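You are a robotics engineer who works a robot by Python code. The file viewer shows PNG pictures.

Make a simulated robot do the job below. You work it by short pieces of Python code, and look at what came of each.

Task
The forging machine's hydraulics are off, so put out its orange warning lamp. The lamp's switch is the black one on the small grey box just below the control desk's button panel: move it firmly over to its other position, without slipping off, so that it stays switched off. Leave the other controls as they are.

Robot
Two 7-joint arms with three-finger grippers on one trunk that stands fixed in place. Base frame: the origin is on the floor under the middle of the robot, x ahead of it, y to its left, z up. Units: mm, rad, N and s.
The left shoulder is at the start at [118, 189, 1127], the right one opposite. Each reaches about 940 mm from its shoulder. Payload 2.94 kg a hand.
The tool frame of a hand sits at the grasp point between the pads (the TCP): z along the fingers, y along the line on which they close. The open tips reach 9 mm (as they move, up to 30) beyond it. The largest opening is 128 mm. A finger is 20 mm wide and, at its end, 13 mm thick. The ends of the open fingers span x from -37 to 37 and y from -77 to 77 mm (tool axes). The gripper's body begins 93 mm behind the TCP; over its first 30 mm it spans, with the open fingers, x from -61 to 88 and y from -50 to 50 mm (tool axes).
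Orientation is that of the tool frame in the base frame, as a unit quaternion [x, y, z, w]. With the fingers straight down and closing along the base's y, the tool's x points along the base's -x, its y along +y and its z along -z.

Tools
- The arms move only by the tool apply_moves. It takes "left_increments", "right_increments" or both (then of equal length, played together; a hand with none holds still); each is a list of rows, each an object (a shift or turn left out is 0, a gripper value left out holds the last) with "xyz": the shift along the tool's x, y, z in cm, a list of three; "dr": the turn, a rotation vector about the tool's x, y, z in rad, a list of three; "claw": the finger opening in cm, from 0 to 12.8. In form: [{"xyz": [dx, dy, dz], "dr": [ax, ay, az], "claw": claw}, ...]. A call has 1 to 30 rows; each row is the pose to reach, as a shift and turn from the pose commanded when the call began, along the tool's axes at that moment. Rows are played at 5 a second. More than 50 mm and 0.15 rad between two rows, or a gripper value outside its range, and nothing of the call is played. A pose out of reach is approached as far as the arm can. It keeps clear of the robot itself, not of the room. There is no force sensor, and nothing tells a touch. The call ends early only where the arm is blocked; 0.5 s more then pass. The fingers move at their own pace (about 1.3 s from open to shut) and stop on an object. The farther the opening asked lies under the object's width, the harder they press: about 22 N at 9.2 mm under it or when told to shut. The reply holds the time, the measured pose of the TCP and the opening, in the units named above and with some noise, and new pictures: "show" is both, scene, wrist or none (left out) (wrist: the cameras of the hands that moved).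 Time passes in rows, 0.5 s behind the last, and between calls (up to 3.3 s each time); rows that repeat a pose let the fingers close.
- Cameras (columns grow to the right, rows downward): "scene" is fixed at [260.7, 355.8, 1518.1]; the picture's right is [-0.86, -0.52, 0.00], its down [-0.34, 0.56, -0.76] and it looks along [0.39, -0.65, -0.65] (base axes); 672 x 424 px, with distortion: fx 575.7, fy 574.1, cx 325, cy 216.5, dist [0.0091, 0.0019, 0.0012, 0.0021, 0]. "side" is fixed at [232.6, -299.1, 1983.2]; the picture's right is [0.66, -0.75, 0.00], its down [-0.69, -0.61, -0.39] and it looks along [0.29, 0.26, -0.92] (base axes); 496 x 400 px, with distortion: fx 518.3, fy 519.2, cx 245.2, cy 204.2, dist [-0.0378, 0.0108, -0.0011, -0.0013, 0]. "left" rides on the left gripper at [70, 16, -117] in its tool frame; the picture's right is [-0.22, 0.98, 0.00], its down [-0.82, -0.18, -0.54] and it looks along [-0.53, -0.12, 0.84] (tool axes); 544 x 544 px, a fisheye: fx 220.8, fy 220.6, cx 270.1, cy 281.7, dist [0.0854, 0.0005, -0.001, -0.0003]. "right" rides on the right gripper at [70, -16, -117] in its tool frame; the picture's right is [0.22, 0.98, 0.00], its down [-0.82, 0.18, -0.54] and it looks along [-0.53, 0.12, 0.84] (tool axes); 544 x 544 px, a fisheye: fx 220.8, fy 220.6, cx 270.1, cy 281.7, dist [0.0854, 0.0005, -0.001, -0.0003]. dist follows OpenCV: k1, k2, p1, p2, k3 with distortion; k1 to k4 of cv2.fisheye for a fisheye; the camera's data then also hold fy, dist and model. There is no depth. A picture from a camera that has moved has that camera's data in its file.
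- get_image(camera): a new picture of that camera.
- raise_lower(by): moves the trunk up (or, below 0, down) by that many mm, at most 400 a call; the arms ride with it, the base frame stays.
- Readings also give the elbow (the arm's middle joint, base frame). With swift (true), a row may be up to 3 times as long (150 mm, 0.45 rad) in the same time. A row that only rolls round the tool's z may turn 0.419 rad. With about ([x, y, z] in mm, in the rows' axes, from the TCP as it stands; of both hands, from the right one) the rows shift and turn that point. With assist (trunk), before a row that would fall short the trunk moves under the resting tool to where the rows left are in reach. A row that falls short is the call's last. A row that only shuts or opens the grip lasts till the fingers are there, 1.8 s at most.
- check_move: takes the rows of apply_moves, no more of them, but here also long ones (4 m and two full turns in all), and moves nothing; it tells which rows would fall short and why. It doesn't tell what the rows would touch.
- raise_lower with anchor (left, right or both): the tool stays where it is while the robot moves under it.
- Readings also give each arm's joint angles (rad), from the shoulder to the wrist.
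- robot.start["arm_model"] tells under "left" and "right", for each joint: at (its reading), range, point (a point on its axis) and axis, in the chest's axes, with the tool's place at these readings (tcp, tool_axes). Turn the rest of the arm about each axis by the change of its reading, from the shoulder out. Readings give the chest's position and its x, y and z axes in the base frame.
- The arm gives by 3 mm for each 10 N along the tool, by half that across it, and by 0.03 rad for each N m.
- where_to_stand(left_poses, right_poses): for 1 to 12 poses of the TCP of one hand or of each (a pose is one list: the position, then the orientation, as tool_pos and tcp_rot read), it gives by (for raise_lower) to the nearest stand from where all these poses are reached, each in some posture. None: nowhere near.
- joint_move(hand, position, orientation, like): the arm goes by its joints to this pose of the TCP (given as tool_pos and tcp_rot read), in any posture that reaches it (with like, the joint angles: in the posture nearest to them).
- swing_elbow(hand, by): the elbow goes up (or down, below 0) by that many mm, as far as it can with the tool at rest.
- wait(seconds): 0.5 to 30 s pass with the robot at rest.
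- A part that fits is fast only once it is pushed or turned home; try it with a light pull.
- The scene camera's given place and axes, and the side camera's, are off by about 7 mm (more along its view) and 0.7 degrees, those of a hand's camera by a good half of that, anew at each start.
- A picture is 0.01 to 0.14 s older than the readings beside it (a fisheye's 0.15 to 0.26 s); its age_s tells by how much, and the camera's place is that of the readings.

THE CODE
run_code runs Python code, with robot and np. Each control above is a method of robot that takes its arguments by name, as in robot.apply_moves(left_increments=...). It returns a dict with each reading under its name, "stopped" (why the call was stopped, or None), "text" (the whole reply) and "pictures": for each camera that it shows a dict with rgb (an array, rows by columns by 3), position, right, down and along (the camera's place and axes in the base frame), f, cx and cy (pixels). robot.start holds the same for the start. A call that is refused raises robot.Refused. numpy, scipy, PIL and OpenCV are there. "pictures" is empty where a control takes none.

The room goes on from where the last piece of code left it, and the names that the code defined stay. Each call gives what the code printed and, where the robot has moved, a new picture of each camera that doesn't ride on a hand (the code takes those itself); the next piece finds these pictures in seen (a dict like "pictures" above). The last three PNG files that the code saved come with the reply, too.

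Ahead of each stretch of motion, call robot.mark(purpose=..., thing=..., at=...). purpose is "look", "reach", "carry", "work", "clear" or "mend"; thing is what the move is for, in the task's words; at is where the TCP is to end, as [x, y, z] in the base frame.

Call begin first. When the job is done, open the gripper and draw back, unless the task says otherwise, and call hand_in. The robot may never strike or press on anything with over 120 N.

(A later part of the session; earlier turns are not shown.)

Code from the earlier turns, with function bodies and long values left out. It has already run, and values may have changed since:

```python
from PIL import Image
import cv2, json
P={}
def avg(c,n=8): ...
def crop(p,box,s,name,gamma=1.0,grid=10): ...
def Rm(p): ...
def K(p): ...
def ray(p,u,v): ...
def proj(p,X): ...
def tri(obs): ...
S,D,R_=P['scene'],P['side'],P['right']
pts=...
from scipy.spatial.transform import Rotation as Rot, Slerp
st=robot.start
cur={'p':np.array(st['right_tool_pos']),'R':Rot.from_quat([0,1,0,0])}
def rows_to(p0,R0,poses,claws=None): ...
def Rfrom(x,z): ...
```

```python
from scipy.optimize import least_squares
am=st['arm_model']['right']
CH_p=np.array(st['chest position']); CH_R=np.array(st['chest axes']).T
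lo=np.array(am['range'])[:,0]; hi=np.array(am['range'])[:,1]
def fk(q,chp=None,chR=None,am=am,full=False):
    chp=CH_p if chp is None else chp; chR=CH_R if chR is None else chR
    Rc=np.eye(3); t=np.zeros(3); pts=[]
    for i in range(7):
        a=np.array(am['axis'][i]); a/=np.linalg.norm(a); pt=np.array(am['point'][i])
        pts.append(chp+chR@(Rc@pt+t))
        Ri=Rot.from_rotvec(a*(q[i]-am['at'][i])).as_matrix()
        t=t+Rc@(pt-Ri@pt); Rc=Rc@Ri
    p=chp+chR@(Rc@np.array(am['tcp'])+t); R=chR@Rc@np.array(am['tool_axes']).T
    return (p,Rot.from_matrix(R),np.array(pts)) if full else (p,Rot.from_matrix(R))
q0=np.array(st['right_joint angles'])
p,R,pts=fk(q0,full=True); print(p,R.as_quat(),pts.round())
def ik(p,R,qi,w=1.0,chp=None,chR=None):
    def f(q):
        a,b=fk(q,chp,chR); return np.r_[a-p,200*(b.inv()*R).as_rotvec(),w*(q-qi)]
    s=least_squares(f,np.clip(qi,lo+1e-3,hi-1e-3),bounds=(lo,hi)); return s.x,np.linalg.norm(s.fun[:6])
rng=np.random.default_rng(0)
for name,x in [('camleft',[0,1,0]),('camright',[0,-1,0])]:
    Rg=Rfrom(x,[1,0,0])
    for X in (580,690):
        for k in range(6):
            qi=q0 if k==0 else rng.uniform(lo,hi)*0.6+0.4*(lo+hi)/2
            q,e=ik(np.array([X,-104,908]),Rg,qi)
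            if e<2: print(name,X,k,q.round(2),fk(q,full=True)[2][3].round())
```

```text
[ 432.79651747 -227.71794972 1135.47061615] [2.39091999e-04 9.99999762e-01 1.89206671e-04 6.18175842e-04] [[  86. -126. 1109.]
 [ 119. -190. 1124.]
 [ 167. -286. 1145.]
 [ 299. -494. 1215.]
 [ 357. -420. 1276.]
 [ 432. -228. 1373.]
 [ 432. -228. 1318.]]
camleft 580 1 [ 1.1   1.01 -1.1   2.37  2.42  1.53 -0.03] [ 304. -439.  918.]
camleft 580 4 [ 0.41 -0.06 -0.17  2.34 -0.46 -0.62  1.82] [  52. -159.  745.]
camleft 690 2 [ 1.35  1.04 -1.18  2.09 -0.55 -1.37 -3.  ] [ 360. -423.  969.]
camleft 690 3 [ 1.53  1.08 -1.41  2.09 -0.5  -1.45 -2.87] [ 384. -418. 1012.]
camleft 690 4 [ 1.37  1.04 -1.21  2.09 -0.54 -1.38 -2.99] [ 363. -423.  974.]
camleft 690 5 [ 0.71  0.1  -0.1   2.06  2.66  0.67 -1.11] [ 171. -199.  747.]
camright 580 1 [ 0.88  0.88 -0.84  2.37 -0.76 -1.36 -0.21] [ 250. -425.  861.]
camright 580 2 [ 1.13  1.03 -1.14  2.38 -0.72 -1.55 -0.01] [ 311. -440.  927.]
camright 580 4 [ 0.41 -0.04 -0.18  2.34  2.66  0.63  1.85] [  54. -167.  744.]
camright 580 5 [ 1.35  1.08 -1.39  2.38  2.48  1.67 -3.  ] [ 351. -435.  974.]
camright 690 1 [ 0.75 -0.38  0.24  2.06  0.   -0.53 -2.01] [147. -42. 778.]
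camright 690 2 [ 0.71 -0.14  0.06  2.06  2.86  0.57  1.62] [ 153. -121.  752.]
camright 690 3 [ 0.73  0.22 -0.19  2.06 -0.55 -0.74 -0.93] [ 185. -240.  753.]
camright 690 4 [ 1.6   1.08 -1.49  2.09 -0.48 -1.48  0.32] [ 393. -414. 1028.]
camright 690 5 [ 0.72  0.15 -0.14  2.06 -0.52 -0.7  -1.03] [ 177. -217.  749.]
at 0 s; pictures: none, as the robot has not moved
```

```python
Rg=Rfrom([0,-1,0],[1,0,0])
for qi in ([1.13,1.03,-1.14,2.38,-0.72,-1.55,0],[1.5,1.08,-1.4,2.38,-0.6,-1.6,0.3],[0.8,0.7,-0.6,2.38,-0.76,-1.2,-0.4]):
    q1,e=ik(np.array([590,-104,908]),Rg,np.array(qi)); print(q1.round(2),e)
    for s in np.linspace(0,1,11):
        p,R,pts=fk(q0+(q1-q0)*s,full=True); M=R.as_matrix()
        print(round(s,1),p.round(),'z',M[:,2].round(2),'x',M[:,0].round(2),'wr',pts[5].round(),'el',pts[3].round())
print(robot.where_to_stand(right_poses=[[590,-104,908,*Rg.as_quat()],[690,-104,908,*Rg.as_quat()],[690,-104,908,*(Rg*Rot.from_rotvec([0,0,-1.65])).as_quat()]])['text'])
```

```text
[ 1.15  1.03 -1.13  2.35 -0.7  -1.53  0.  ] 0.0002303581732756744
0.0 [ 433. -228. 1135.] z [ 0.  0. -1.] x [-1.  0. -0.] wr [ 432. -228. 1373.] el [ 299. -494. 1215.]
0.1 [ 448. -140. 1097.] z [-0.04  0.3  -0.95] x [-0.98  0.15  0.09] wr [ 458. -210. 1324.] el [ 317. -488. 1195.]
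0.2 [ 456.  -58. 1077.] z [-0.08  0.57 -0.82] x [-0.91  0.28  0.29] wr [ 475. -194. 1271.] el [ 332. -482. 1172.]
0.3 [ 464.   10. 1074.] z [-0.09  0.79 -0.61] x [-0.76  0.34  0.56] wr [ 485. -179. 1218.] el [ 344. -477. 1146.]
0.4 [ 480.   58. 1080.] z [-0.02  0.94 -0.35] x [-0.51  0.29  0.81] wr [ 486. -165. 1164.] el [ 352. -471. 1118.]
0.5 [ 507.   82. 1088.] z [ 0.12  0.99 -0.1 ] x [-0.2   0.12  0.97] wr [ 480. -153. 1112.] el [ 356. -466. 1088.]
0.6 [ 542.   83. 1086.] z [0.32 0.94 0.1 ] x [ 0.1  -0.14  0.98] wr [ 466. -142. 1062.] el [ 357. -461. 1056.]
0.7 [ 578.   60. 1067.] z [0.56 0.8  0.22] x [ 0.32 -0.45  0.84] wr [ 445. -131. 1016.] el [ 353. -456. 1024.]
0.8 [ 604.   17. 1028.] z [0.78 0.58 0.23] x [ 0.38 -0.73  0.57] wr [ 419. -122.  974.] el [ 344. -450.  992.]
0.9 [611. -40. 973.] z [0.94 0.31 0.15] x [ 0.26 -0.93  0.26] wr [ 387. -113.  938.] el [ 331. -445.  960.]
1.0 [ 590. -104.  908.] z [ 1. -0.  0.] x [-0. -1.  0.] wr [ 352. -104.  908.] el [ 314. -439.  929.]
[ 1.44  1.09 -1.47  2.36 -0.63 -1.69  0.2 ] 0.0010112402927374064
0.0 [ 433. -228. 1135.] z [ 0.  0. -1.] x [-1.  0. -0.] wr [ 432. -228. 1373.] el [ 299. -494. 1215.]
0.1 [ 448. -137. 1098.] z [-0.04  0.3  -0.95] x [-0.98  0.17  0.1 ] wr [ 458. -209. 1325.] el [ 316. -488. 1200.]
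0.2 [ 456.  -54. 1080.] z [-0.08  0.57 -0.81] x [-0.89  0.32  0.31] wr [ 475. -191. 1273.] el [ 330. -482. 1182.]
0.3 [ 467.   14. 1077.] z [-0.07  0.79 -0.61] x [-0.71  0.38  0.59] wr [ 485. -174. 1221.] el [ 343. -475. 1163.]
0.4 [ 486.   62. 1082.] z [-0.    0.93 -0.36] x [-0.43  0.33  0.84] wr [ 486. -159. 1168.] el [ 354. -469. 1142.]
0.5 [ 515.   87. 1085.] z [ 0.15  0.98 -0.13] x [-0.09  0.14  0.99] wr [ 480. -146. 1116.] el [ 362. -462. 1119.]
0.6 [ 551.   87. 1078.] z [0.36 0.93 0.05] x [ 0.22 -0.14  0.97] wr [ 466. -134. 1066.] el [ 368. -456. 1095.]
0.7 [ 586.   64. 1054.] z [0.59 0.79 0.15] x [ 0.41 -0.45  0.79] wr [ 445. -124. 1019.] el [ 372. -450. 1071.]
0.8 [ 610.   21. 1014.] z [0.8  0.58 0.16] x [ 0.43 -0.74  0.52] wr [ 419. -116.  977.] el [ 372. -443. 1045.]
0.9 [613. -37. 962.] z [0.95 0.3  0.09] x [ 0.27 -0.93  0.23] wr [ 388. -109.  940.] el [ 370. -437. 1020.]
1.0 [ 590. -104.  908.] z [ 1.  0. -0.] x [ 0. -1. -0.] wr [ 352. -104.  908.] el [ 366. -430.  994.]
[ 0.73  0.72 -0.63  2.34 -0.76 -1.18 -0.39] 0.0005428149956980621
0.0 [ 433. -228. 1135.] z [ 0.  0. -1.] x [-1.  0. -0.] wr [ 432. -228. 1373.] el [ 299. -494. 1215.]
0.1 [ 446. -139. 1093.] z [-0.06  0.29 -0.96] x [-0.99  0.09  0.09] wr [ 460. -206. 1321.] el [ 325. -485. 1186.]
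0.2 [ 447.  -55. 1070.] z [-0.13  0.56 -0.82] x [-0.95  0.17  0.27] wr [ 478. -188. 1265.] el [ 345. -476. 1150.]
0.3 [ 446.   15. 1067.] z [-0.17  0.78 -0.6 ] x [-0.84  0.2   0.51] wr [ 487. -171. 1209.] el [ 357. -467. 1109.]
0.4 [ 453.   66. 1078.] z [-0.14  0.94 -0.32] x [-0.64  0.16  0.76] wr [ 486. -157. 1153.] el [ 361. -458. 1064.]
0.5 [ 474.   93. 1093.] z [-0.02  1.   -0.03] x [-0.36  0.02  0.93] wr [ 478. -145. 1099.] el [ 357. -449. 1017.]
0.6 [ 509.   93. 1101.] z [0.19 0.96 0.21] x [-0.06 -0.21  0.98] wr [ 462. -135. 1050.] el [ 343. -440.  970.]
0.7 [ 550.   68. 1089.] z [0.46 0.81 0.35] x [ 0.18 -0.48  0.86] wr [ 441. -126. 1005.] el [ 320. -430.  924.]
0.8 [ 586.   22. 1052.] z [0.72 0.59 0.36] x [ 0.29 -0.74  0.61] wr [ 414. -118.  967.] el [ 289. -419.  882.]
0.9 [604. -38. 989.] z [0.92 0.3  0.23] x [ 0.23 -0.93  0.29] wr [ 384. -110.  934.] el [ 250. -407.  845.]
1.0 [ 590. -104.  908.] z [ 1. -0. -0.] x [-0. -1.  0.] wr [ 352. -104.  908.] el [ 204. -393.  814.]
by: 0.0
at 0 s; pictures: scene, side
```

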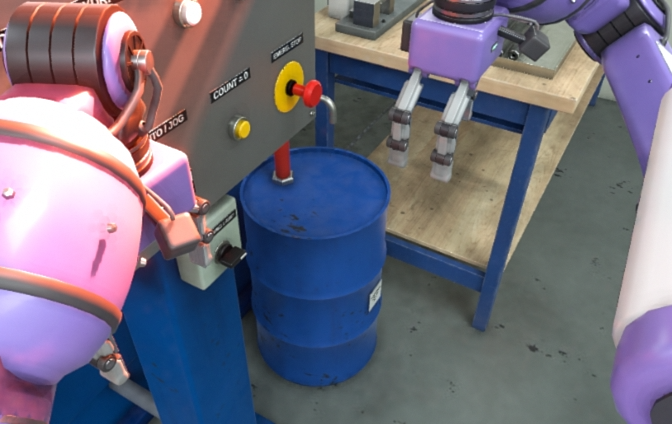

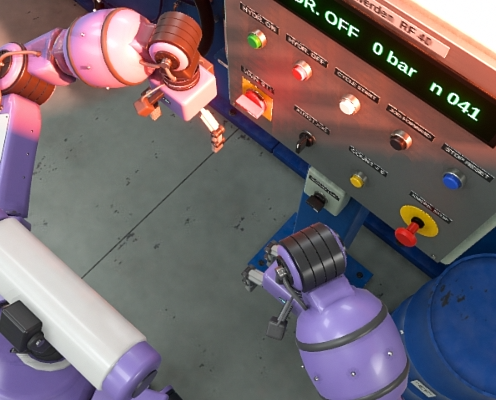

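```python
AX=[np.array(a)/np.linalg.norm(a) for a in am['axis']]; PT=[np.array(a) for a in am['point']]
def fkv(Q):
    n=len(Q); Rc=np.tile(np.eye(3),(n,1,1)); t=np.zeros((n,3)); pts=[]
    for i in range(7):
        pts.append(CH_p+(Rc@PT[i]+t)@CH_R.T)
        Ri=Rot.from_rotvec(np.outer(Q[:,i]-am['at'][i],AX[i])).as_matrix()
        t=t+np.einsum('nij,nj->ni',Rc,PT[i]-Ri@PT[i]); Rc=Rc@Ri
    p=CH_p+(Rc@np.array(am['tcp'])+t)@CH_R.T; R=CH_R@Rc@np.array(am['tool_axes']).T
    return p,R,np.array(pts)
def plan(goal,Rg,qg,N=24,wq=60,wr=120):
    def f(x):
        Q=np.vstack([q0,x.reshape(-1,7)]); p,R,pts=fkv(Q)
        dR=Rot.from_matrix(np.transpose(R[:-1],(0,2,1))@R[1:]).as_rotvec()
        dp=np.diff(p,axis=0); dq=np.diff(Q,axis=0)
        return np.r_[dp.ravel(),wr*dR.ravel(),wq*dq.ravel(),2*np.diff(dp,axis=0).ravel(),2*wq*np.diff(dq,axis=0).ravel(),
          10*(p[-1]-goal),3000*Rot.from_matrix(R[-1].T@Rg.as_matrix()).as_rotvec(),
          2*np.maximum(0,p[:,1]+70),2*np.maximum(0,p[:,0]-goal[0]-5),300*np.maximum(0,Q[:,3]-2.38),np.maximum(0,pts[3][:,1]+380)]
    x0=(q0+np.outer(np.linspace(0,1,N+1)[1:],qg-q0)).clip(lo+.01,hi-.01).ravel()
    s=least_squares(f,x0,bounds=(np.tile(lo,N),np.tile(hi,N)),max_nfev=60)
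    return np.vstack([q0,s.x.reshape(-1,7)])
Q=plan(np.array([595,-104,908]),Rg,np.array([1.0,0.95,-1.0,2.35,-0.72,-1.45,-0.1]))
p,R,pts=fkv(Q)
for i in range(len(Q)): print(i,p[i].round(),R[i][:,2].round(2),R[i][:,0].round(2),Q[i].round(2),pts[3][i].round())
poses=[(p[i],Rot.from_matrix(R[i])) for i in range(1,len(Q))]
print(robot.check_move(right_increments=rows_to(cur['p'],cur['R'],poses)))
```

```text
0 [ 433. -228. 1135.] [ 0.  0. -1.] [-1.  0. -0.] [ 2.04  1.58 -0.7   2.1  -1.01  2.01 -1.95] [ 299. -494. 1215.]
1 [ 440. -220. 1125.] [-0.06  0.11 -0.99] [-0.99  0.11  0.07] [ 1.93  1.58 -0.63  2.05 -0.97  1.95 -1.87] [ 298. -499. 1201.]
2 [ 448. -213. 1115.] [-0.12  0.22 -0.97] [-0.96  0.21  0.17] [ 1.81  1.58 -0.57  2.   -0.93  1.89 -1.8 ] [ 296. -503. 1186.]
3 [ 456. -206. 1105.] [-0.16  0.34 -0.93] [-0.92  0.3   0.27] [ 1.69  1.57 -0.5   1.97 -0.89  1.82 -1.73] [ 292. -508. 1171.]
4 [ 464. -199. 1095.] [-0.19  0.44 -0.88] [-0.85  0.38  0.37] [ 1.58  1.57 -0.44  1.93 -0.85  1.74 -1.67] [ 287. -513. 1156.]
5 [ 472. -191. 1085.] [-0.2   0.55 -0.81] [-0.77  0.43  0.48] [ 1.45  1.56 -0.37  1.91 -0.81  1.66 -1.6 ] [ 281. -517. 1141.]
6 [ 480. -184. 1076.] [-0.2   0.64 -0.74] [-0.67  0.46  0.58] [ 1.33  1.55 -0.31  1.89 -0.77  1.58 -1.54] [ 274. -522. 1126.]
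7 [ 488. -177. 1066.] [-0.18  0.73 -0.66] [-0.56  0.47  0.68] [ 1.21  1.54 -0.24  1.89 -0.74  1.49 -1.48] [ 265. -526. 1110.]
8 [ 496. -170. 1056.] [-0.15  0.81 -0.57] [-0.45  0.46  0.77] [ 1.1   1.52 -0.18  1.89 -0.7   1.39 -1.42] [ 256. -530. 1093.]
9 [ 504. -163. 1047.] [-0.1   0.87 -0.48] [-0.32  0.43  0.84] [ 0.98  1.49 -0.13  1.9  -0.67  1.28 -1.36] [ 245. -533. 1076.]
10 [ 512. -157. 1037.] [-0.04  0.92 -0.39] [-0.2   0.37  0.91] [ 0.88  1.45 -0.08  1.92 -0.64  1.17 -1.3 ] [ 233. -535. 1057.]
11 [ 520. -151. 1028.] [ 0.04  0.95 -0.3 ] [-0.08  0.3   0.95] [ 0.78  1.41 -0.04  1.94 -0.62  1.05 -1.24] [ 219. -537. 1037.]
12 [ 527. -145. 1019.] [ 0.12  0.97 -0.21] [0.03 0.2  0.98] [ 0.69  1.37 -0.01  1.98 -0.6   0.93 -1.18] [ 205. -536. 1017.]
13 [ 534. -140. 1009.] [ 0.22  0.97 -0.12] [0.14 0.09 0.99] [ 0.62  1.32  0.01  2.02 -0.59  0.79 -1.12] [ 190. -535.  996.]
14 [ 541. -135. 1000.] [ 0.32  0.95 -0.04] [ 0.23 -0.03  0.97] [ 0.56  1.26  0.01  2.07 -0.59  0.64 -1.06] [ 175. -531.  976.]
15 [ 548. -131.  991.] [0.43 0.9  0.03] [ 0.3  -0.17  0.94] [ 0.51  1.2  -0.01  2.12 -0.6   0.49 -1.  ] [ 162. -525.  955.]
16 [ 554. -127.  982.] [0.53 0.84 0.08] [ 0.35 -0.31  0.89] [ 0.48  1.14 -0.04  2.17 -0.61  0.33 -0.94] [ 150. -517.  934.]
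17 [ 560. -123.  972.] [0.63 0.77 0.12] [ 0.38 -0.44  0.81] [ 0.46  1.08 -0.09  2.21 -0.63  0.16 -0.88] [ 141. -506.  914.]
18 [ 566. -120.  963.] [0.72 0.67 0.15] [ 0.38 -0.57  0.72] [ 0.46  1.02 -0.14  2.25 -0.65 -0.01 -0.82] [ 135. -494.  895.]
19 [ 571. -117.  954.] [0.8  0.57 0.17] [ 0.37 -0.69  0.62] [ 0.47  0.96 -0.21  2.29 -0.67 -0.19 -0.76] [ 133. -480.  875.]
20 [ 577. -114.  945.] [0.87 0.46 0.16] [ 0.33 -0.8   0.5 ] [ 0.49  0.9  -0.29  2.31 -0.69 -0.37 -0.7 ] [ 136. -463.  857.]
21 [ 582. -111.  936.] [0.93 0.35 0.14] [ 0.27 -0.88  0.38] [ 0.53  0.84 -0.36  2.33 -0.71 -0.55 -0.65] [ 143. -444.  839.]
22 [ 586. -109.  927.] [0.97 0.23 0.11] [ 0.2  -0.95  0.25] [ 0.57  0.77 -0.44  2.34 -0.73 -0.74 -0.58] [ 154. -423.  823.]
23 [ 591. -107.  917.] [0.99 0.12 0.06] [ 0.11 -0.99  0.12] [ 0.63  0.71 -0.51  2.34 -0.75 -0.93 -0.52] [ 170. -401.  810.]
24 [ 595. -104.  908.] [1. 0. 0.] [ 0. -1.  0.] [ 0.69  0.65 -0.57  2.32 -0.76 -1.12 -0.45] [ 189. -376.  799.]
{'stopped': None, 'text': 'right hand would fall short: row 19, 20, 21, 22, 23, 24 (row 19: joint 3, 4 at its end (1 is at the shoulder); short by 1.0 mm and 1.204 rad; another posture of the arm reaches the last pose; with assist the robot looks for a place from which the rows are in reach)', 'right hand would fall short': 'row 19, 20, 21, 22, 23, 24 (row 19: joint 3, 4 at its end (1 is at the shoulder); short by 1.0 mm and 1.204 rad; another posture of the arm reaches the last pose; with assist the robot looks for a place from which the rows are in reach)', 'pictures': {}}
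at 0 s; pictures: scene, side
```

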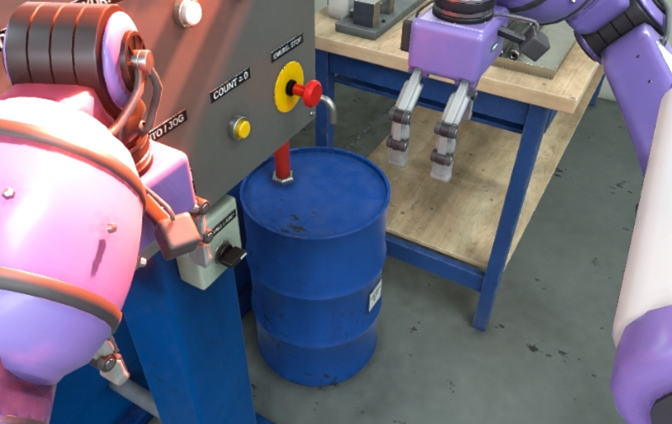

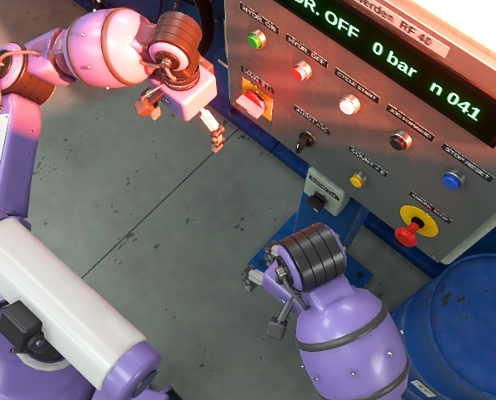

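```python
import time
def plan2(goal,Rg,qg,N=22,wq=60,wr=120,elz=None,ymax=-70):
    def f(x):
        Q=np.vstack([q0,x.reshape(-1,7)]); p,R,pts=fkv(Q)
        dR=Rot.from_matrix(np.transpose(R[:-1],(0,2,1))@R[1:]).as_rotvec()
        dp=np.diff(p,axis=0); dq=np.diff(Q,axis=0)
        ez=np.zeros(1) if elz is None else 0.3*(pts[3][:,2]-np.linspace(1215,elz,N+1))
        return np.r_[dp.ravel(),wr*dR.ravel(),wq*dq.ravel(),2*np.diff(dp,axis=0).ravel(),2*wq*np.diff(dq,axis=0).ravel(),
          10*(p[-1]-goal),3000*Rot.from_matrix(R[-1].T@Rg.as_matrix()).as_rotvec(),
          2*np.maximum(0,p[:,1]-ymax),2*np.maximum(0,p[:,0]-goal[0]-5),300*np.maximum(0,Q[:,3]-2.38),np.maximum(0,pts[3][:,1]+380),ez]
    x0=(q0+np.outer(np.linspace(0,1,N+1)[1:],qg-q0)).clip(lo+.01,hi-.01).ravel()
    s=least_squares(f,x0,bounds=(np.tile(lo,N),np.tile(hi,N)),max_nfev=30)
    return np.vstack([q0,s.x.reshape(-1,7)])
goal=np.array([595,-104,908])
tail=[([690,-104,908],Rg),([690,-104,908],Rg*Rot.from_rotvec([0,0,-1.65])),([600,-104,908],Rg*Rot.from_rotvec([0,0,-1.65]))]
res={}
for elz in (860,920,980,1040):
    t=time.time()
    Q=plan2(goal,Rg,np.array([1.0,0.95,-1.0,2.35,-0.72,-1.45,-0.1]),elz=elz,N=26)
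    p,R,pts=fkv(Q); poses=[(p[i],Rot.from_matrix(R[i])) for i in range(1,len(Q))]
    try: txt=robot.check_move(right_increments=rows_to(cur['p'],cur['R'],poses+tail))['text']
    except Exception as e: txt=str(e)
    res[elz]=Q
    print(elz,round(time.time()-t,1),'len',np.linalg.norm(np.diff(p,axis=0),axis=1).sum().round(),'cross',np.argmin(abs(Q[:,5])),txt[:200])
```

```text
860 7.7 len 310.0 cross 19 right hand would fall short: row 20, 21, 22, 23, 24, 25, 26, 27, 28, 29 (row 20: joint 3, 4 at its end (1 is at the shoulder); short by 2.0 mm and 1.344 rad; another posture of the arm reaches the las
920 6.7 len 313.0 cross 18 right hand would fall short: row 20, 21, 22, 23, 24, 25, 26, 27, 28, 29 (row 20: joint 3, 4 at its end (1 is at the shoulder); short by 1.0 mm and 1.239 rad; another posture of the arm reaches the las
980 5.9 len 317.0 cross 17 right hand would fall short: row 20, 21, 22, 23, 24, 25, 26, 27, 28, 29 (row 20: joint 3, 4, 5 at its end (1 is at the shoulder); short by 3.0 mm and 1.065 rad; another posture of the arm reaches the 
1040 5.5 len 321.0 cross 17 right hand would fall short: row 20, 21, 22, 23, 24, 25, 26, 27, 28, 29 (row 20: joint 3, 4, 5 at its end (1 is at the shoulder); short by 3.0 mm and 1.047 rad; another posture of the arm reaches the
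at 0 s; pictures: scene, side
```

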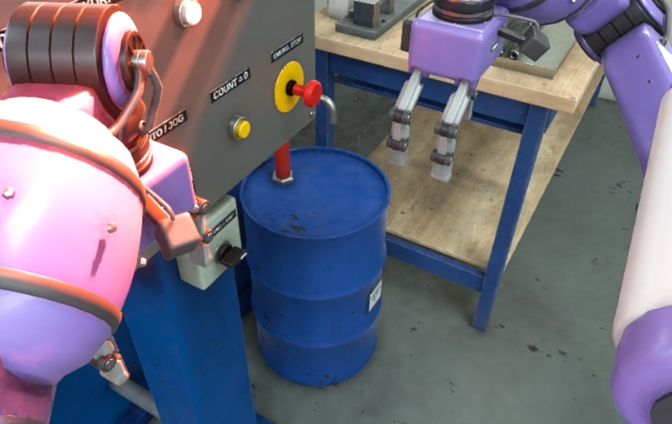

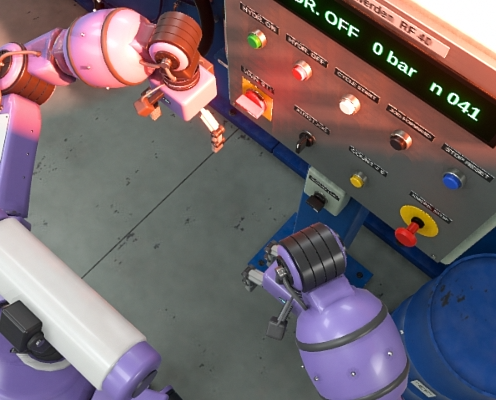

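```python
def jac(q):
    Qs=np.vstack([q,q+1e-5*np.eye(7)]); p,R,_=fkv(Qs)
    Jp=(p[1:]-p[0]).T/1e-5; Jr=Rot.from_matrix(R[1:]@R[0].T).as_rotvec().T/1e-5
    return p[0],R[0],np.vstack([Jp/1000,Jr*0.3])
def sim(poses,q=q0,sub=4):
    q=q.copy(); out=[]; pp,RR=fk(q)
    for (p1,R1) in poses:
        sl=Slerp([0,1],Rot.concatenate([RR,R1]))
        for s in np.linspace(0,1,sub+1)[1:]:
            pt=pp+(np.array(p1)-pp)*s; Rt=sl(s).as_matrix()
            for it in range(3):
                a,b,J=jac(q); e=np.r_[(pt-a)/1000,0.3*Rot.from_matrix(Rt@b.T).as_rotvec()]
                q=np.clip(q+J.T@np.linalg.solve(J@J.T+1e-4*np.eye(6),e),lo,hi)
        pp,RR=np.array(p1),R1; out.append(q.copy())
    return np.array(out)
Q=res[920]; p,R,pts=fkv(Q); poses=[(p[i],Rot.from_matrix(R[i])) for i in range(1,len(Q))]
Qs=sim(poses); print(np.c_[Qs.round(2),fkv(Qs)[2][3].round()][::2])
def chk(poses):
    try: return robot.check_move(right_increments=rows_to(cur['p'],cur['R'],poses))['text']
    except Exception as e: return 'ERR '+str(e)
# bulge the tool direction up/left/down around the crossing
N=len(poses)
for up in (-0.3,0.3,0.6):
  for left in (0,0.3):
    ps=[]
    for i,(a,b) in enumerate(poses):
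        s=(i+1)/N; w=np.sin(np.pi*s**1.6)**2
        z=b.as_matrix()[:,2]; ax=np.cross(z,[0,0,1]); ax/=np.linalg.norm(ax)
        ps.append((a,Rot.from_rotvec([0,0,left*w])*Rot.from_rotvec(ax*up*w)*b))
    print(up,left,chk(ps+tail)[:170])
```

```text
[[ 1.990e+00  1.600e+00 -7.100e-01  2.060e+00 -9.800e-01  1.920e+00
  -1.880e+00  2.920e+02 -5.000e+02  1.210e+03]
 [ 1.890e+00  1.650e+00 -7.400e-01  2.000e+00 -8.900e-01  1.740e+00
  -1.760e+00  2.780e+02 -5.100e+02  1.201e+03]
 [ 1.790e+00  1.690e+00 -7.700e-01  1.960e+00 -7.900e-01  1.550e+00
  -1.660e+00  2.630e+02 -5.180e+02  1.194e+03]
 [ 1.680e+00  1.730e+00 -8.200e-01  1.950e+00 -6.800e-01  1.340e+00
  -1.570e+00  2.480e+02 -5.250e+02  1.190e+03]
 [ 1.580e+00  1.770e+00 -8.600e-01  1.970e+00 -5.400e-01  1.120e+00
  -1.500e+00  2.360e+02 -5.300e+02  1.186e+03]
 [ 1.470e+00  1.790e+00 -9.100e-01  2.010e+00 -3.700e-01  8.900e-01
  -1.470e+00  2.260e+02 -5.340e+02  1.183e+03]
 [ 1.360e+00  1.800e+00 -9.300e-01  2.080e+00 -1.400e-01  6.400e-01
  -1.510e+00  2.200e+02 -5.370e+02  1.177e+03]
 [ 1.190e+00  1.780e+00 -8.800e-01  2.160e+00  2.700e-01  4.100e-01
  -1.740e+00  2.180e+02 -5.400e+02  1.162e+03]
 [ 7.800e-01  1.620e+00 -5.000e-01  2.230e+00  8.700e-01  1.900e-01
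  -2.210e+00  2.070e+02 -5.470e+02  1.096e+03]
 [ 5.200e-01  1.080e+00 -1.100e-01  2.290e+00  8.700e-01 -2.200e-01
  -2.300e+00  1.570e+02 -5.030e+02  9.130e+02]
 [ 4.800e-01  6.100e-01 -1.000e-02  2.340e+00  6.200e-01 -4.800e-01
  -2.180e+00  1.170e+02 -3.900e+02  7.960e+02]
 [ 4.600e-01  2.100e-01  1.000e-02  2.360e+00  3.700e-01 -6.000e-01
  -2.090e+00  8.500e+01 -2.610e+02  7.460e+02]
 [ 4.400e-01 -1.900e-01  2.000e-02  2.340e+00  1.200e-01 -5.900e-01
  -2.020e+00  6.000e+01 -1.180e+02  7.510e+02]]
-0.3 0 right hand would fall short: row 20, 21, 22, 23, 24, 25, 26, 27, 28, 29 (row 20: joint 3, 4 at its end (1 is at the shoulder); short by 2.0 mm and 1.222 rad; another post
-0.3 0.3 right hand would fall short: row 21, 22, 23, 24, 25, 26, 27, 28, 29 (row 21: joint 3, 4 at its end (1 is at the shoulder); short by 1.0 mm and 1.239 rad; another posture 
0.3 0 right hand would fall short: row 20, 21, 22, 23, 24, 25, 26, 27, 28, 29 (row 20: joint 3, 4, 5 at its end (1 is at the shoulder); short by 2.0 mm and 1.1 rad; another pos
0.3 0.3 right hand would fall short: row 21, 22, 23, 24, 25, 26, 27, 28, 29 (row 21: joint 3, 4, 5 at its end (1 is at the shoulder); short by 4.0 mm and 1.222 rad; another postu
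0.6 0 right hand would fall short: row 20, 21, 22, 23, 24, 25, 26, 27, 28, 29 (row 20: joint 3, 6 at its end (1 is at the shoulder); short by 2.0 mm and 1.169 rad; another post
0.6 0.3 right hand would fall short: row 21, 22, 23, 24, 25, 26, 27, 28, 29 (row 21: joint 3, 5 at its end (1 is at the shoulder); short by 2.0 mm and 1.187 rad; another posture
at 0 s; pictures: scene, side
```

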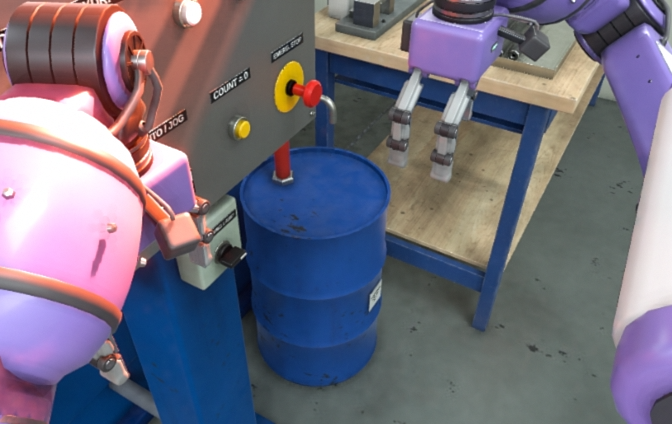

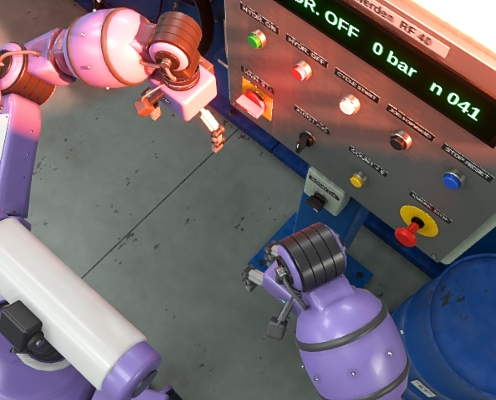

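```python
from scipy.spatial.transform import RotationSpline
from scipy.interpolate import CubicSpline
Rl=Rfrom([0,1,0],[1,0,0])
def tailf(R): return [([690,-104,908],R),([690,-104,908],R*Rot.from_rotvec([0,0,-1.65])),([600,-104,908],R*Rot.from_rotvec([0,0,-1.65]))]
def mk(pv,yaw,pitch,roll_end,N=16,goal=goal):
    # tool direction: down -> (yaw,pitch) -> forward, minimal twist + linear roll
    zv=np.array([np.cos(pitch)*np.cos(yaw),np.cos(pitch)*np.sin(yaw),np.sin(pitch)])
    s=np.linspace(0,1,N+1)
    Z=CubicSpline([0,.55,1],np.array([[0,0,-1.],zv,[1,0,0]]),bc_type='natural')(s); Z/=np.linalg.norm(Z,axis=1)[:,None]
    Pp=CubicSpline([0,.55,1],np.array([cur['p'],pv,goal]),bc_type='natural')(s)
    Rs=[cur['R']]
    for i in range(N):
        c=np.cross(Z[i],Z[i+1]); Rs.append(Rot.from_rotvec(c/np.linalg.norm(c)*np.arcsin(np.linalg.norm(c)))*Rs[-1])
    d=(Rs[-1].inv()*roll_end).as_rotvec()[2]
    return Pp,Rs,d,s
out=[]
t=time.time()
for Rend,nm in ((Rg,'R'),(Rl,'L')):
  for pv in ([520,-140,1000],[520,-90,900]):
    for yaw,pitch in ((1.2,-0.8),(1.2,-0.3),(1.6,-0.5),(1.7,0.0),(1.3,0.4)):
        Pp,Rs,d,s=mk(pv,yaw,pitch,Rend)
        for dd in (d,d-np.sign(d)*2*np.pi):
            if abs(dd)>4.2: continue
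            ps=[(Pp[i],Rs[i]*Rot.from_rotvec([0,0,dd*s[i]])) for i in range(1,len(s))]
            txt=chk(ps+tailf(Rend)); out.append((nm,pv,yaw,pitch,dd,txt))
            print(nm,pv,yaw,pitch,round(dd,2),txt[txt.find('(row'):][:110] if '(row' in txt else txt)
    if time.time()-t>200: break
print(time.time()-t)
```

```text
R [520, -140, 1000] 1.2 -0.8 -2.31 (row 8: joint 6, 7 at its end (1 is at the shoulder); short by 21.0 mm and 0.175 rad; another posture of the a
R [520, -140, 1000] 1.2 -0.8 3.97 (row 12: joint 1, 4 at its end (1 is at the shoulder); short by 3.0 mm and 1.309 rad; another posture of the a
R [520, -140, 1000] 1.2 -0.3 -2.73 (row 4: joint 7 at its end (1 is at the shoulder); short by 15.0 mm and 0.175 rad; another posture of the arm 
R [520, -140, 1000] 1.2 -0.3 3.55 (row 13: joint 3, 4 at its end (1 is at the shoulder); short by 3.0 mm and 1.326 rad; another posture of the a
R [520, -140, 1000] 1.6 -0.5 -2.83 (row 7: joint 6, 7 at its end (1 is at the shoulder); short by 22.0 mm and 0.227 rad; another posture of the a
R [520, -140, 1000] 1.6 -0.5 3.45 (row 13: joint 4, 7 at its end (1 is at the shoulder); short by 4.0 mm and 1.414 rad; another posture of the a
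R [520, -140, 1000] 1.7 0.0 2.75 (row 13: joint 3, 4 at its end (1 is at the shoulder); short by 3.0 mm and 1.693 rad; another posture of the a
R [520, -140, 1000] 1.7 0.0 -3.53 (row 6: joint 6, 7 at its end (1 is at the shoulder); short by 23.0 mm and 0.279 rad; another posture of the a
R [520, -140, 1000] 1.3 0.4 2.79 (row 13: joint 3, 4, 5 at its end (1 is at the shoulder); short by 2.0 mm and 1.134 rad; another posture of th
R [520, -140, 1000] 1.3 0.4 -3.49 (row 3: joint 7 at its end (1 is at the shoulder); short by 13.0 mm and 0.279 rad; another posture of the arm 
R [520, -90, 900] 1.2 -0.8 -2.31 (row 7: joint 7 at its end (1 is at the shoulder); short by 11.0 mm and 0.07 rad; another posture of the arm r
R [520, -90, 900] 1.2 -0.8 3.97 (row 12: joint 4, 5 at its end (1 is at the shoulder); short by 1.0 mm and 0.89 rad; another posture of the ar
R [520, -90, 900] 1.2 -0.3 -2.73 (row 6: joint 6, 7 at its end (1 is at the shoulder); short by 33.0 mm and 0.227 rad; another posture of the a
R [520, -90, 900] 1.2 -0.3 3.55 (row 13: joint 3, 4, 5 at its end (1 is at the shoulder); short by 3.0 mm and 1.012 rad; another posture of th
R [520, -90, 900] 1.6 -0.5 -2.83 (row 6: joint 6, 7 at its end (1 is at the shoulder); short by 17.0 mm and 0.105 rad; another posture of the a
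R [520, -90, 900] 1.6 -0.5 3.45 (row 13: joint 4, 5 at its end (1 is at the shoulder); short by 2.0 mm and 1.187 rad; another posture of the a
R [520, -90, 900] 1.7 0.0 2.75 (row 13: joint 3, 4, 5 at its end (1 is at the shoulder); short by 4.0 mm and 1.396 rad; another posture of th
R [520, -90, 900] 1.7 0.0 -3.53 (row 5: joint 6, 7 at its end (1 is at the shoulder); short by 17.0 mm and 0.157 rad; another posture of the a
R [520, -90, 900] 1.3 0.4 2.79 (row 13: joint 3, 5, 6 at its end (1 is at the shoulder); short by 1.0 mm and 1.047 rad; another posture of th
R [520, -90, 900] 1.3 0.4 -3.49 (row 3: joint 7 at its end (1 is at the shoulder); short by 23.0 mm and 0.279 rad; another posture of the arm 
L [520, -140, 1000] 1.2 -0.8 0.83 (row 15: joint 4, 5 at its end (1 is at the shoulder); short by 18.0 mm and 0.262 rad; another posture of the 
L [520, -140, 1000] 1.2 -0.3 0.41 (row 7: joint 7 at its end (1 is at the shoulder); short by 6.0 mm and 0.035 rad; another posture of the arm r
L [520, -140, 1000] 1.6 -0.5 0.31 (row 18: joint 3, 7 at its end (1 is at the shoulder); short by 3.0 mm and 0.698 rad; another posture of the a
L [520, -140, 1000] 1.7 0.0 -0.39 (row 18: joint 3, 7 at its end (1 is at the shoulder); short by 2.0 mm and 0.698 rad; another posture of the a
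L [520, -140, 1000] 1.3 0.4 -0.35 (row 4: joint 1, 7 at its end (1 is at the shoulder); short by 8.0 mm and 0.122 rad; another posture of the ar
L [520, -90, 900] 1.2 -0.8 0.83 (row 15: the arm would meet the robot's body; short by 13.0 mm and 0.227 rad; another posture of the arm reach
L [520, -90, 900] 1.2 -0.3 0.41 (row 18: joint 3, 7 at its end (1 is at the shoulder); short by 2.0 mm and 0.698 rad; another posture of the a
L [520, -90, 900] 1.6 -0.5 0.31 (row 18: joint 3, 7 at its end (1 is at the shoulder); short by 3.0 mm and 0.698 rad; another posture of the a
L [520, -90, 900] 1.7 0.0 -0.39 (row 18: joint 3, 7 at its end (1 is at the shoulder); short by 2.0 mm and 0.698 rad; another posture of the a
L [520, -90, 900] 1.3 0.4 -0.35 (row 4: joint 7 at its end (1 is at the shoulder); short by 30.0 mm and 0.297 rad; another posture of the arm 
23.31391191482544
at 0 s; pictures: scene, side
```

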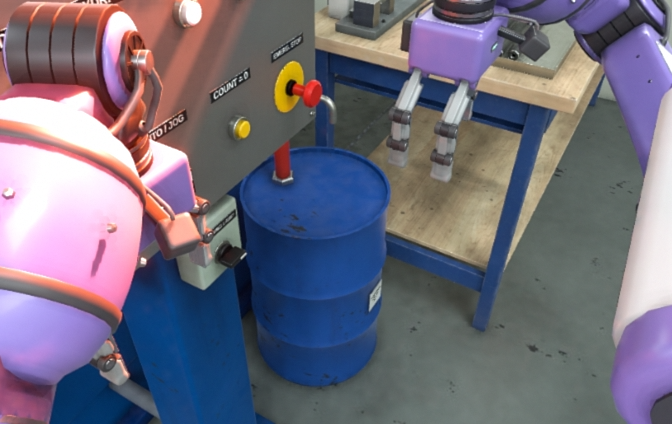

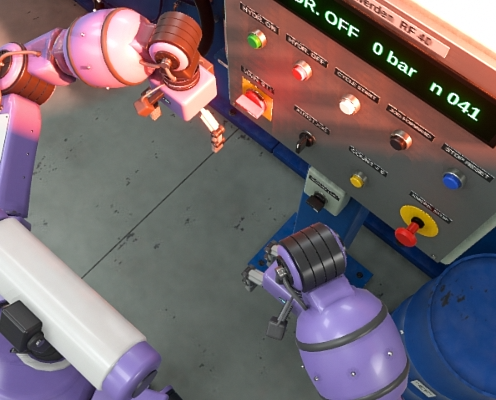

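```python
goal=np.array([605,-104,908])
Q=plan2(goal,Rg,np.array([1.15,1.03,-1.13,2.35,-0.7,-1.53,0]),elz=1000,N=24,wq=80)
p,R,pts=fkv(Q); poses=[(p[i],Rot.from_matrix(R[i])) for i in range(1,len(Q))]
Qs=sim(poses[:16])
qg,e=ik(goal,Rg,np.array([1.15,1.03,-1.13,2.35,-0.7,-1.53,0])); print(qg.round(2))
for k in (7,9,11,13,15):
    for nm,qa in (('sim',Qs[k-1]),('plan',Q[k])):
        L=qa+np.outer(np.linspace(0,1,21),qg-qa); a,b,c=fkv(L)
        print(k,nm,p[k].round(),R[k][:,2].round(2),qa.round(2),'len',(np.linalg.norm(np.diff(a,axis=0),axis=1).sum()+np.linalg.norm(np.diff(p[:k+1],axis=0),axis=1).sum()).round(),'max',a.max(0).round(),'min z',a[:,2].min().round())
print([round((poses[i][1].inv()*poses[i+1][1]).magnitude(),3) for i in range(15)],(cur['R'].inv()*poses[0][1]).magnitude())
```

```text
[ 1.16  1.03 -1.12  2.32 -0.67 -1.5   0.01]
7 sim [ 507. -153. 1054.] [-0.04  0.67 -0.74] [ 1.66  1.71 -0.82  2.   -0.76  1.21 -1.42] len 501.0 max [ 641.   -0. 1054.] min z 908.0
7 plan [ 507. -153. 1054.] [-0.04  0.67 -0.74] [ 1.44  1.64 -0.54  1.99 -0.83  1.28 -1.35] len 506.0 max [ 642.   -4. 1054.] min z 908.0
9 sim [ 528. -134. 1032.] [ 0.06  0.79 -0.61] [ 1.56  1.73 -0.87  2.03 -0.67  0.95 -1.29] len 463.0 max [ 643.  -24. 1032.] min z 908.0
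9 plan [ 528. -134. 1032.] [ 0.06  0.79 -0.61] [ 1.28  1.64 -0.5   2.01 -0.78  1.02 -1.19] len 468.0 max [ 645.  -30. 1032.] min z 908.0
11 sim [ 548. -117. 1012.] [ 0.19  0.86 -0.48] [ 1.46  1.73 -0.91  2.08 -0.56  0.66 -1.19] len 427.0 max [ 643.  -46. 1012.] min z 908.0
11 plan [ 548. -117. 1012.] [ 0.19  0.86 -0.48] [ 1.14  1.63 -0.49  2.06 -0.74  0.74 -1.02] len 435.0 max [ 645.  -53. 1012.] min z 908.0
13 sim [ 566. -104.  992.] [ 0.35  0.87 -0.35] [ 1.34  1.71 -0.91  2.15 -0.39  0.35 -1.15] len 393.0 max [640. -68. 992.] min z 908.0
13 plan [ 566. -104.  992.] [ 0.35  0.87 -0.35] [ 1.03  1.62 -0.52  2.14 -0.72  0.42 -0.85] len 406.0 max [641. -73. 994.] min z 908.0
15 sim [580. -96. 975.] [ 0.53  0.82 -0.22] [ 1.05  1.61 -0.7   2.22 -0.16  0.06 -1.22] len 372.0 max [635. -94. 975.] min z 908.0
15 plan [580. -96. 975.] [ 0.53  0.82 -0.22] [ 0.98  1.58 -0.61  2.22 -0.71  0.07 -0.68] len 381.0 max [634. -86. 977.] min z 908.0
[0.18, 0.178, 0.177, 0.176, 0.175, 0.174, 0.174, 0.174, 0.174, 0.175, 0.176, 0.177, 0.178, 0.18, 0.18] 0.1812204194362708
at 0 s; pictures: none, as the robot has not moved
```

```python
goal=np.array([592,-104,908])
qg,e=ik(goal,Rg,np.array([1.15,1.03,-1.13,2.35,-0.7,-1.53,0])); print(qg.round(2))
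Rv=poses[10][1]; pv=np.array([512,-128,1000.])
n=15; sl=Slerp([0,1],Rot.concatenate([cur['R'],Rv]))
print((cur['R'].inv()*Rv).magnitude())
u=np.linspace(0,1,n+1)[1:]
leg1=[(cur['p']+(pv-cur['p'])*s,sl(s)) for s in u]
Qs=sim(leg1); print(Qs.round(2)[[3,7,11,14]])
L=Qs[-1]+np.outer(np.linspace(0,1,11),qg-Qs[-1]); a,b,c=fkv(L)
for i in range(11): print(a[i].round(),(a[i]+30*b[i][:,2]).round(),b[i][:,2].round(2),c[3][i].round(),c[5][i].round())
rows1=rows_to(cur['p'],cur['R'],leg1,np.linspace(12.8,3.6,n+1)[1:])
print(robot.check_move(right_increments=rows1)['text'])
```

```text
[ 1.15  1.03 -1.13  2.35 -0.69 -1.53  0.  ]
1.932845266644384
[[ 1.9   1.63 -0.75  2.02 -0.9   1.75 -1.7 ]
 [ 1.72  1.72 -0.81  2.01 -0.76  1.39 -1.52]
 [ 1.55  1.82 -0.89  2.09 -0.59  0.96 -1.39]
 [ 1.43  1.84 -0.96  2.18 -0.42  0.6  -1.35]]
[ 512. -128. 1000.] [ 518. -102.  986.] [ 0.19  0.86 -0.48] [ 210. -537. 1192.] [ 467. -332. 1114.]
[ 541. -106.  987.] [550. -80. 975.] [ 0.31  0.86 -0.4 ] [ 231. -535. 1169.] [ 468. -311. 1084.]
[566. -88. 977.] [579. -62. 967.] [ 0.42  0.85 -0.33] [ 249. -531. 1145.] [ 465. -289. 1055.]
[587. -74. 969.] [603. -49. 962.] [ 0.54  0.81 -0.25] [ 265. -526. 1119.] [ 460. -266. 1028.]
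[604. -64. 962.] [623. -42. 957.] [ 0.64  0.75 -0.17] [ 280. -519. 1093.] [ 452. -243. 1003.]
[616. -60. 956.] [638. -40. 953.] [ 0.74  0.67 -0.1 ] [ 291. -509. 1066.] [ 440. -219.  980.]
[623. -61. 949.] [648. -44. 948.] [ 0.82  0.56 -0.04] [ 301. -499. 1038.] [ 427. -195.  960.]
[624. -66. 942.] [651. -53. 942.] [ 0.9   0.44 -0.  ] [ 308. -486. 1010.] [ 411. -172.  942.]
[620. -76. 933.] [649. -67. 933.] [0.95 0.31 0.02] [ 313. -472.  983.] [ 393. -149.  928.]
[609. -89. 921.] [639. -84. 922.] [0.99 0.16 0.02] [ 315. -456.  956.] [ 374. -126.  917.]
[ 592. -104.  908.] [ 622. -104.  908.] [ 1. -0.  0.] [ 315. -439.  930.] [ 354. -104.  908.]
every row is in reach
at 0 s; pictures: scene, side
```

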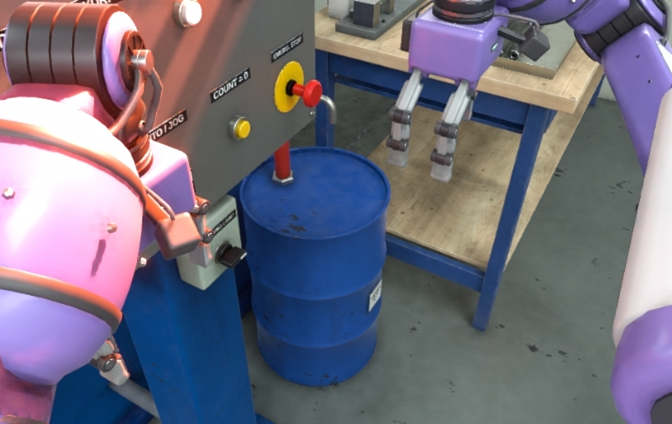

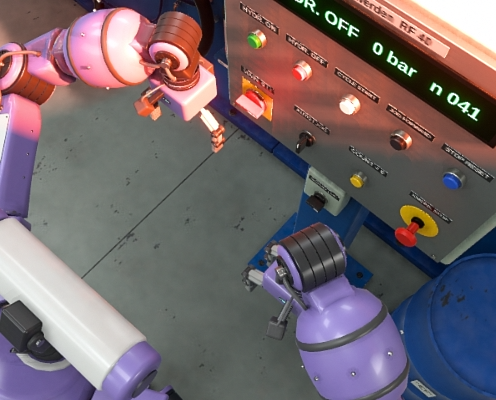

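```python
robot.mark(purpose='reach',thing="the lamp's black switch",at=[592,-104,908])
r=robot.apply_moves(right_increments=rows1,show='wrist')
print(r['text'])
cur={'p':leg1[-1][0],'R':leg1[-1][1]}
V1={c:avg(c,4) for c in ('right','scene','side')}; V1['r']=r
crop(V1['right'],(0,0,544,544),2,'a.png',0.8,50)
```

```text
t: 3.5
left_tool_pos: [564.7, 147.0, 1118.8]
left_tcp_rot: [0.0, 1.0, -0.001, -0.001]
left_grip_width: 128.0
left_joint angles: [2.164, 1.21, -0.944, 1.723, -1.288, 1.99, -2.039]
left_elbow: [403.3, 403.1, 1213.8]
right_tool_pos: [512.1, -128.3, 1000.6]
right_tcp_rot: [0.645, 0.569, 0.412, -0.302]
right_grip_width: 35.5
right_joint angles: [1.454, 1.847, -1.0, 2.18, -0.405, 0.595, -1.37]
right_elbow: [208.9, -538.6, 1193.1]
right joints allow a turn about the tool's z of: [4.363, -1.571]
trunk travel left (down, up): [-325.0, 222.0]
chest position: [67.5, -0.5, 1123.1]
chest axes: [[0.8367, 0.0, -0.5477], [0.0001, 1.0, 0.0], [0.5477, 0.0, 0.8367]]
at 4 s; pictures: scene, side, a.png
```

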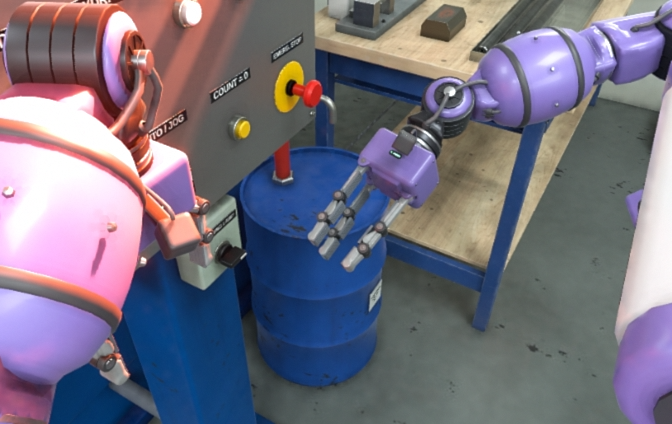

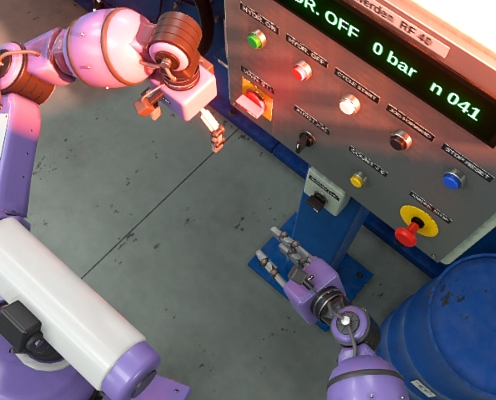

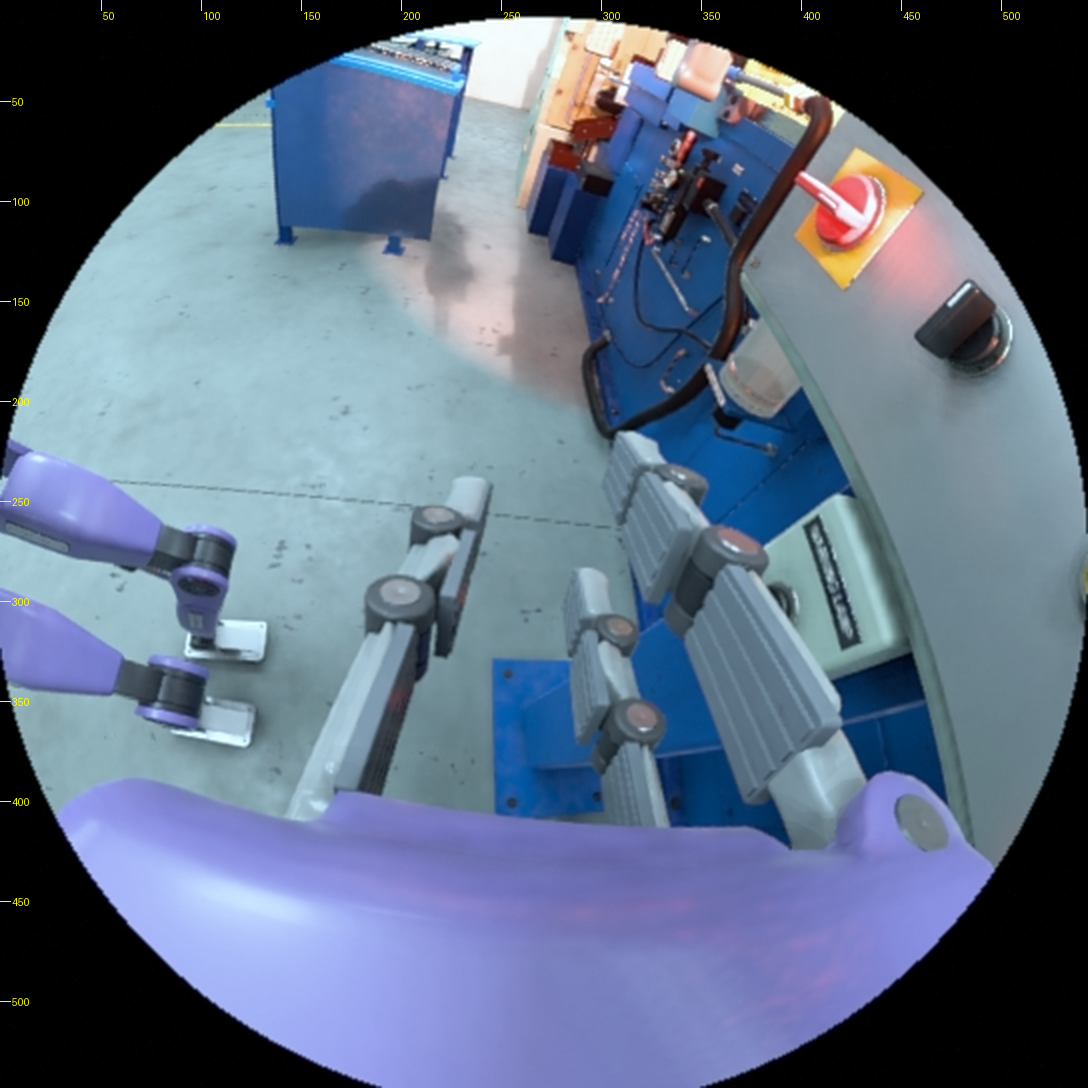

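```python
crop(V1['right'],(190,200,400,380),6,'a.png',1.0,10)
crop(V1['scene'],(295,150,425,285),8,'b.png',1.0,10)
crop(V1['right'],(370,235,470,345),9,'c.png',0.8,10)
```

```text
at 4 s; pictures: a.png, b.png, c.png
```

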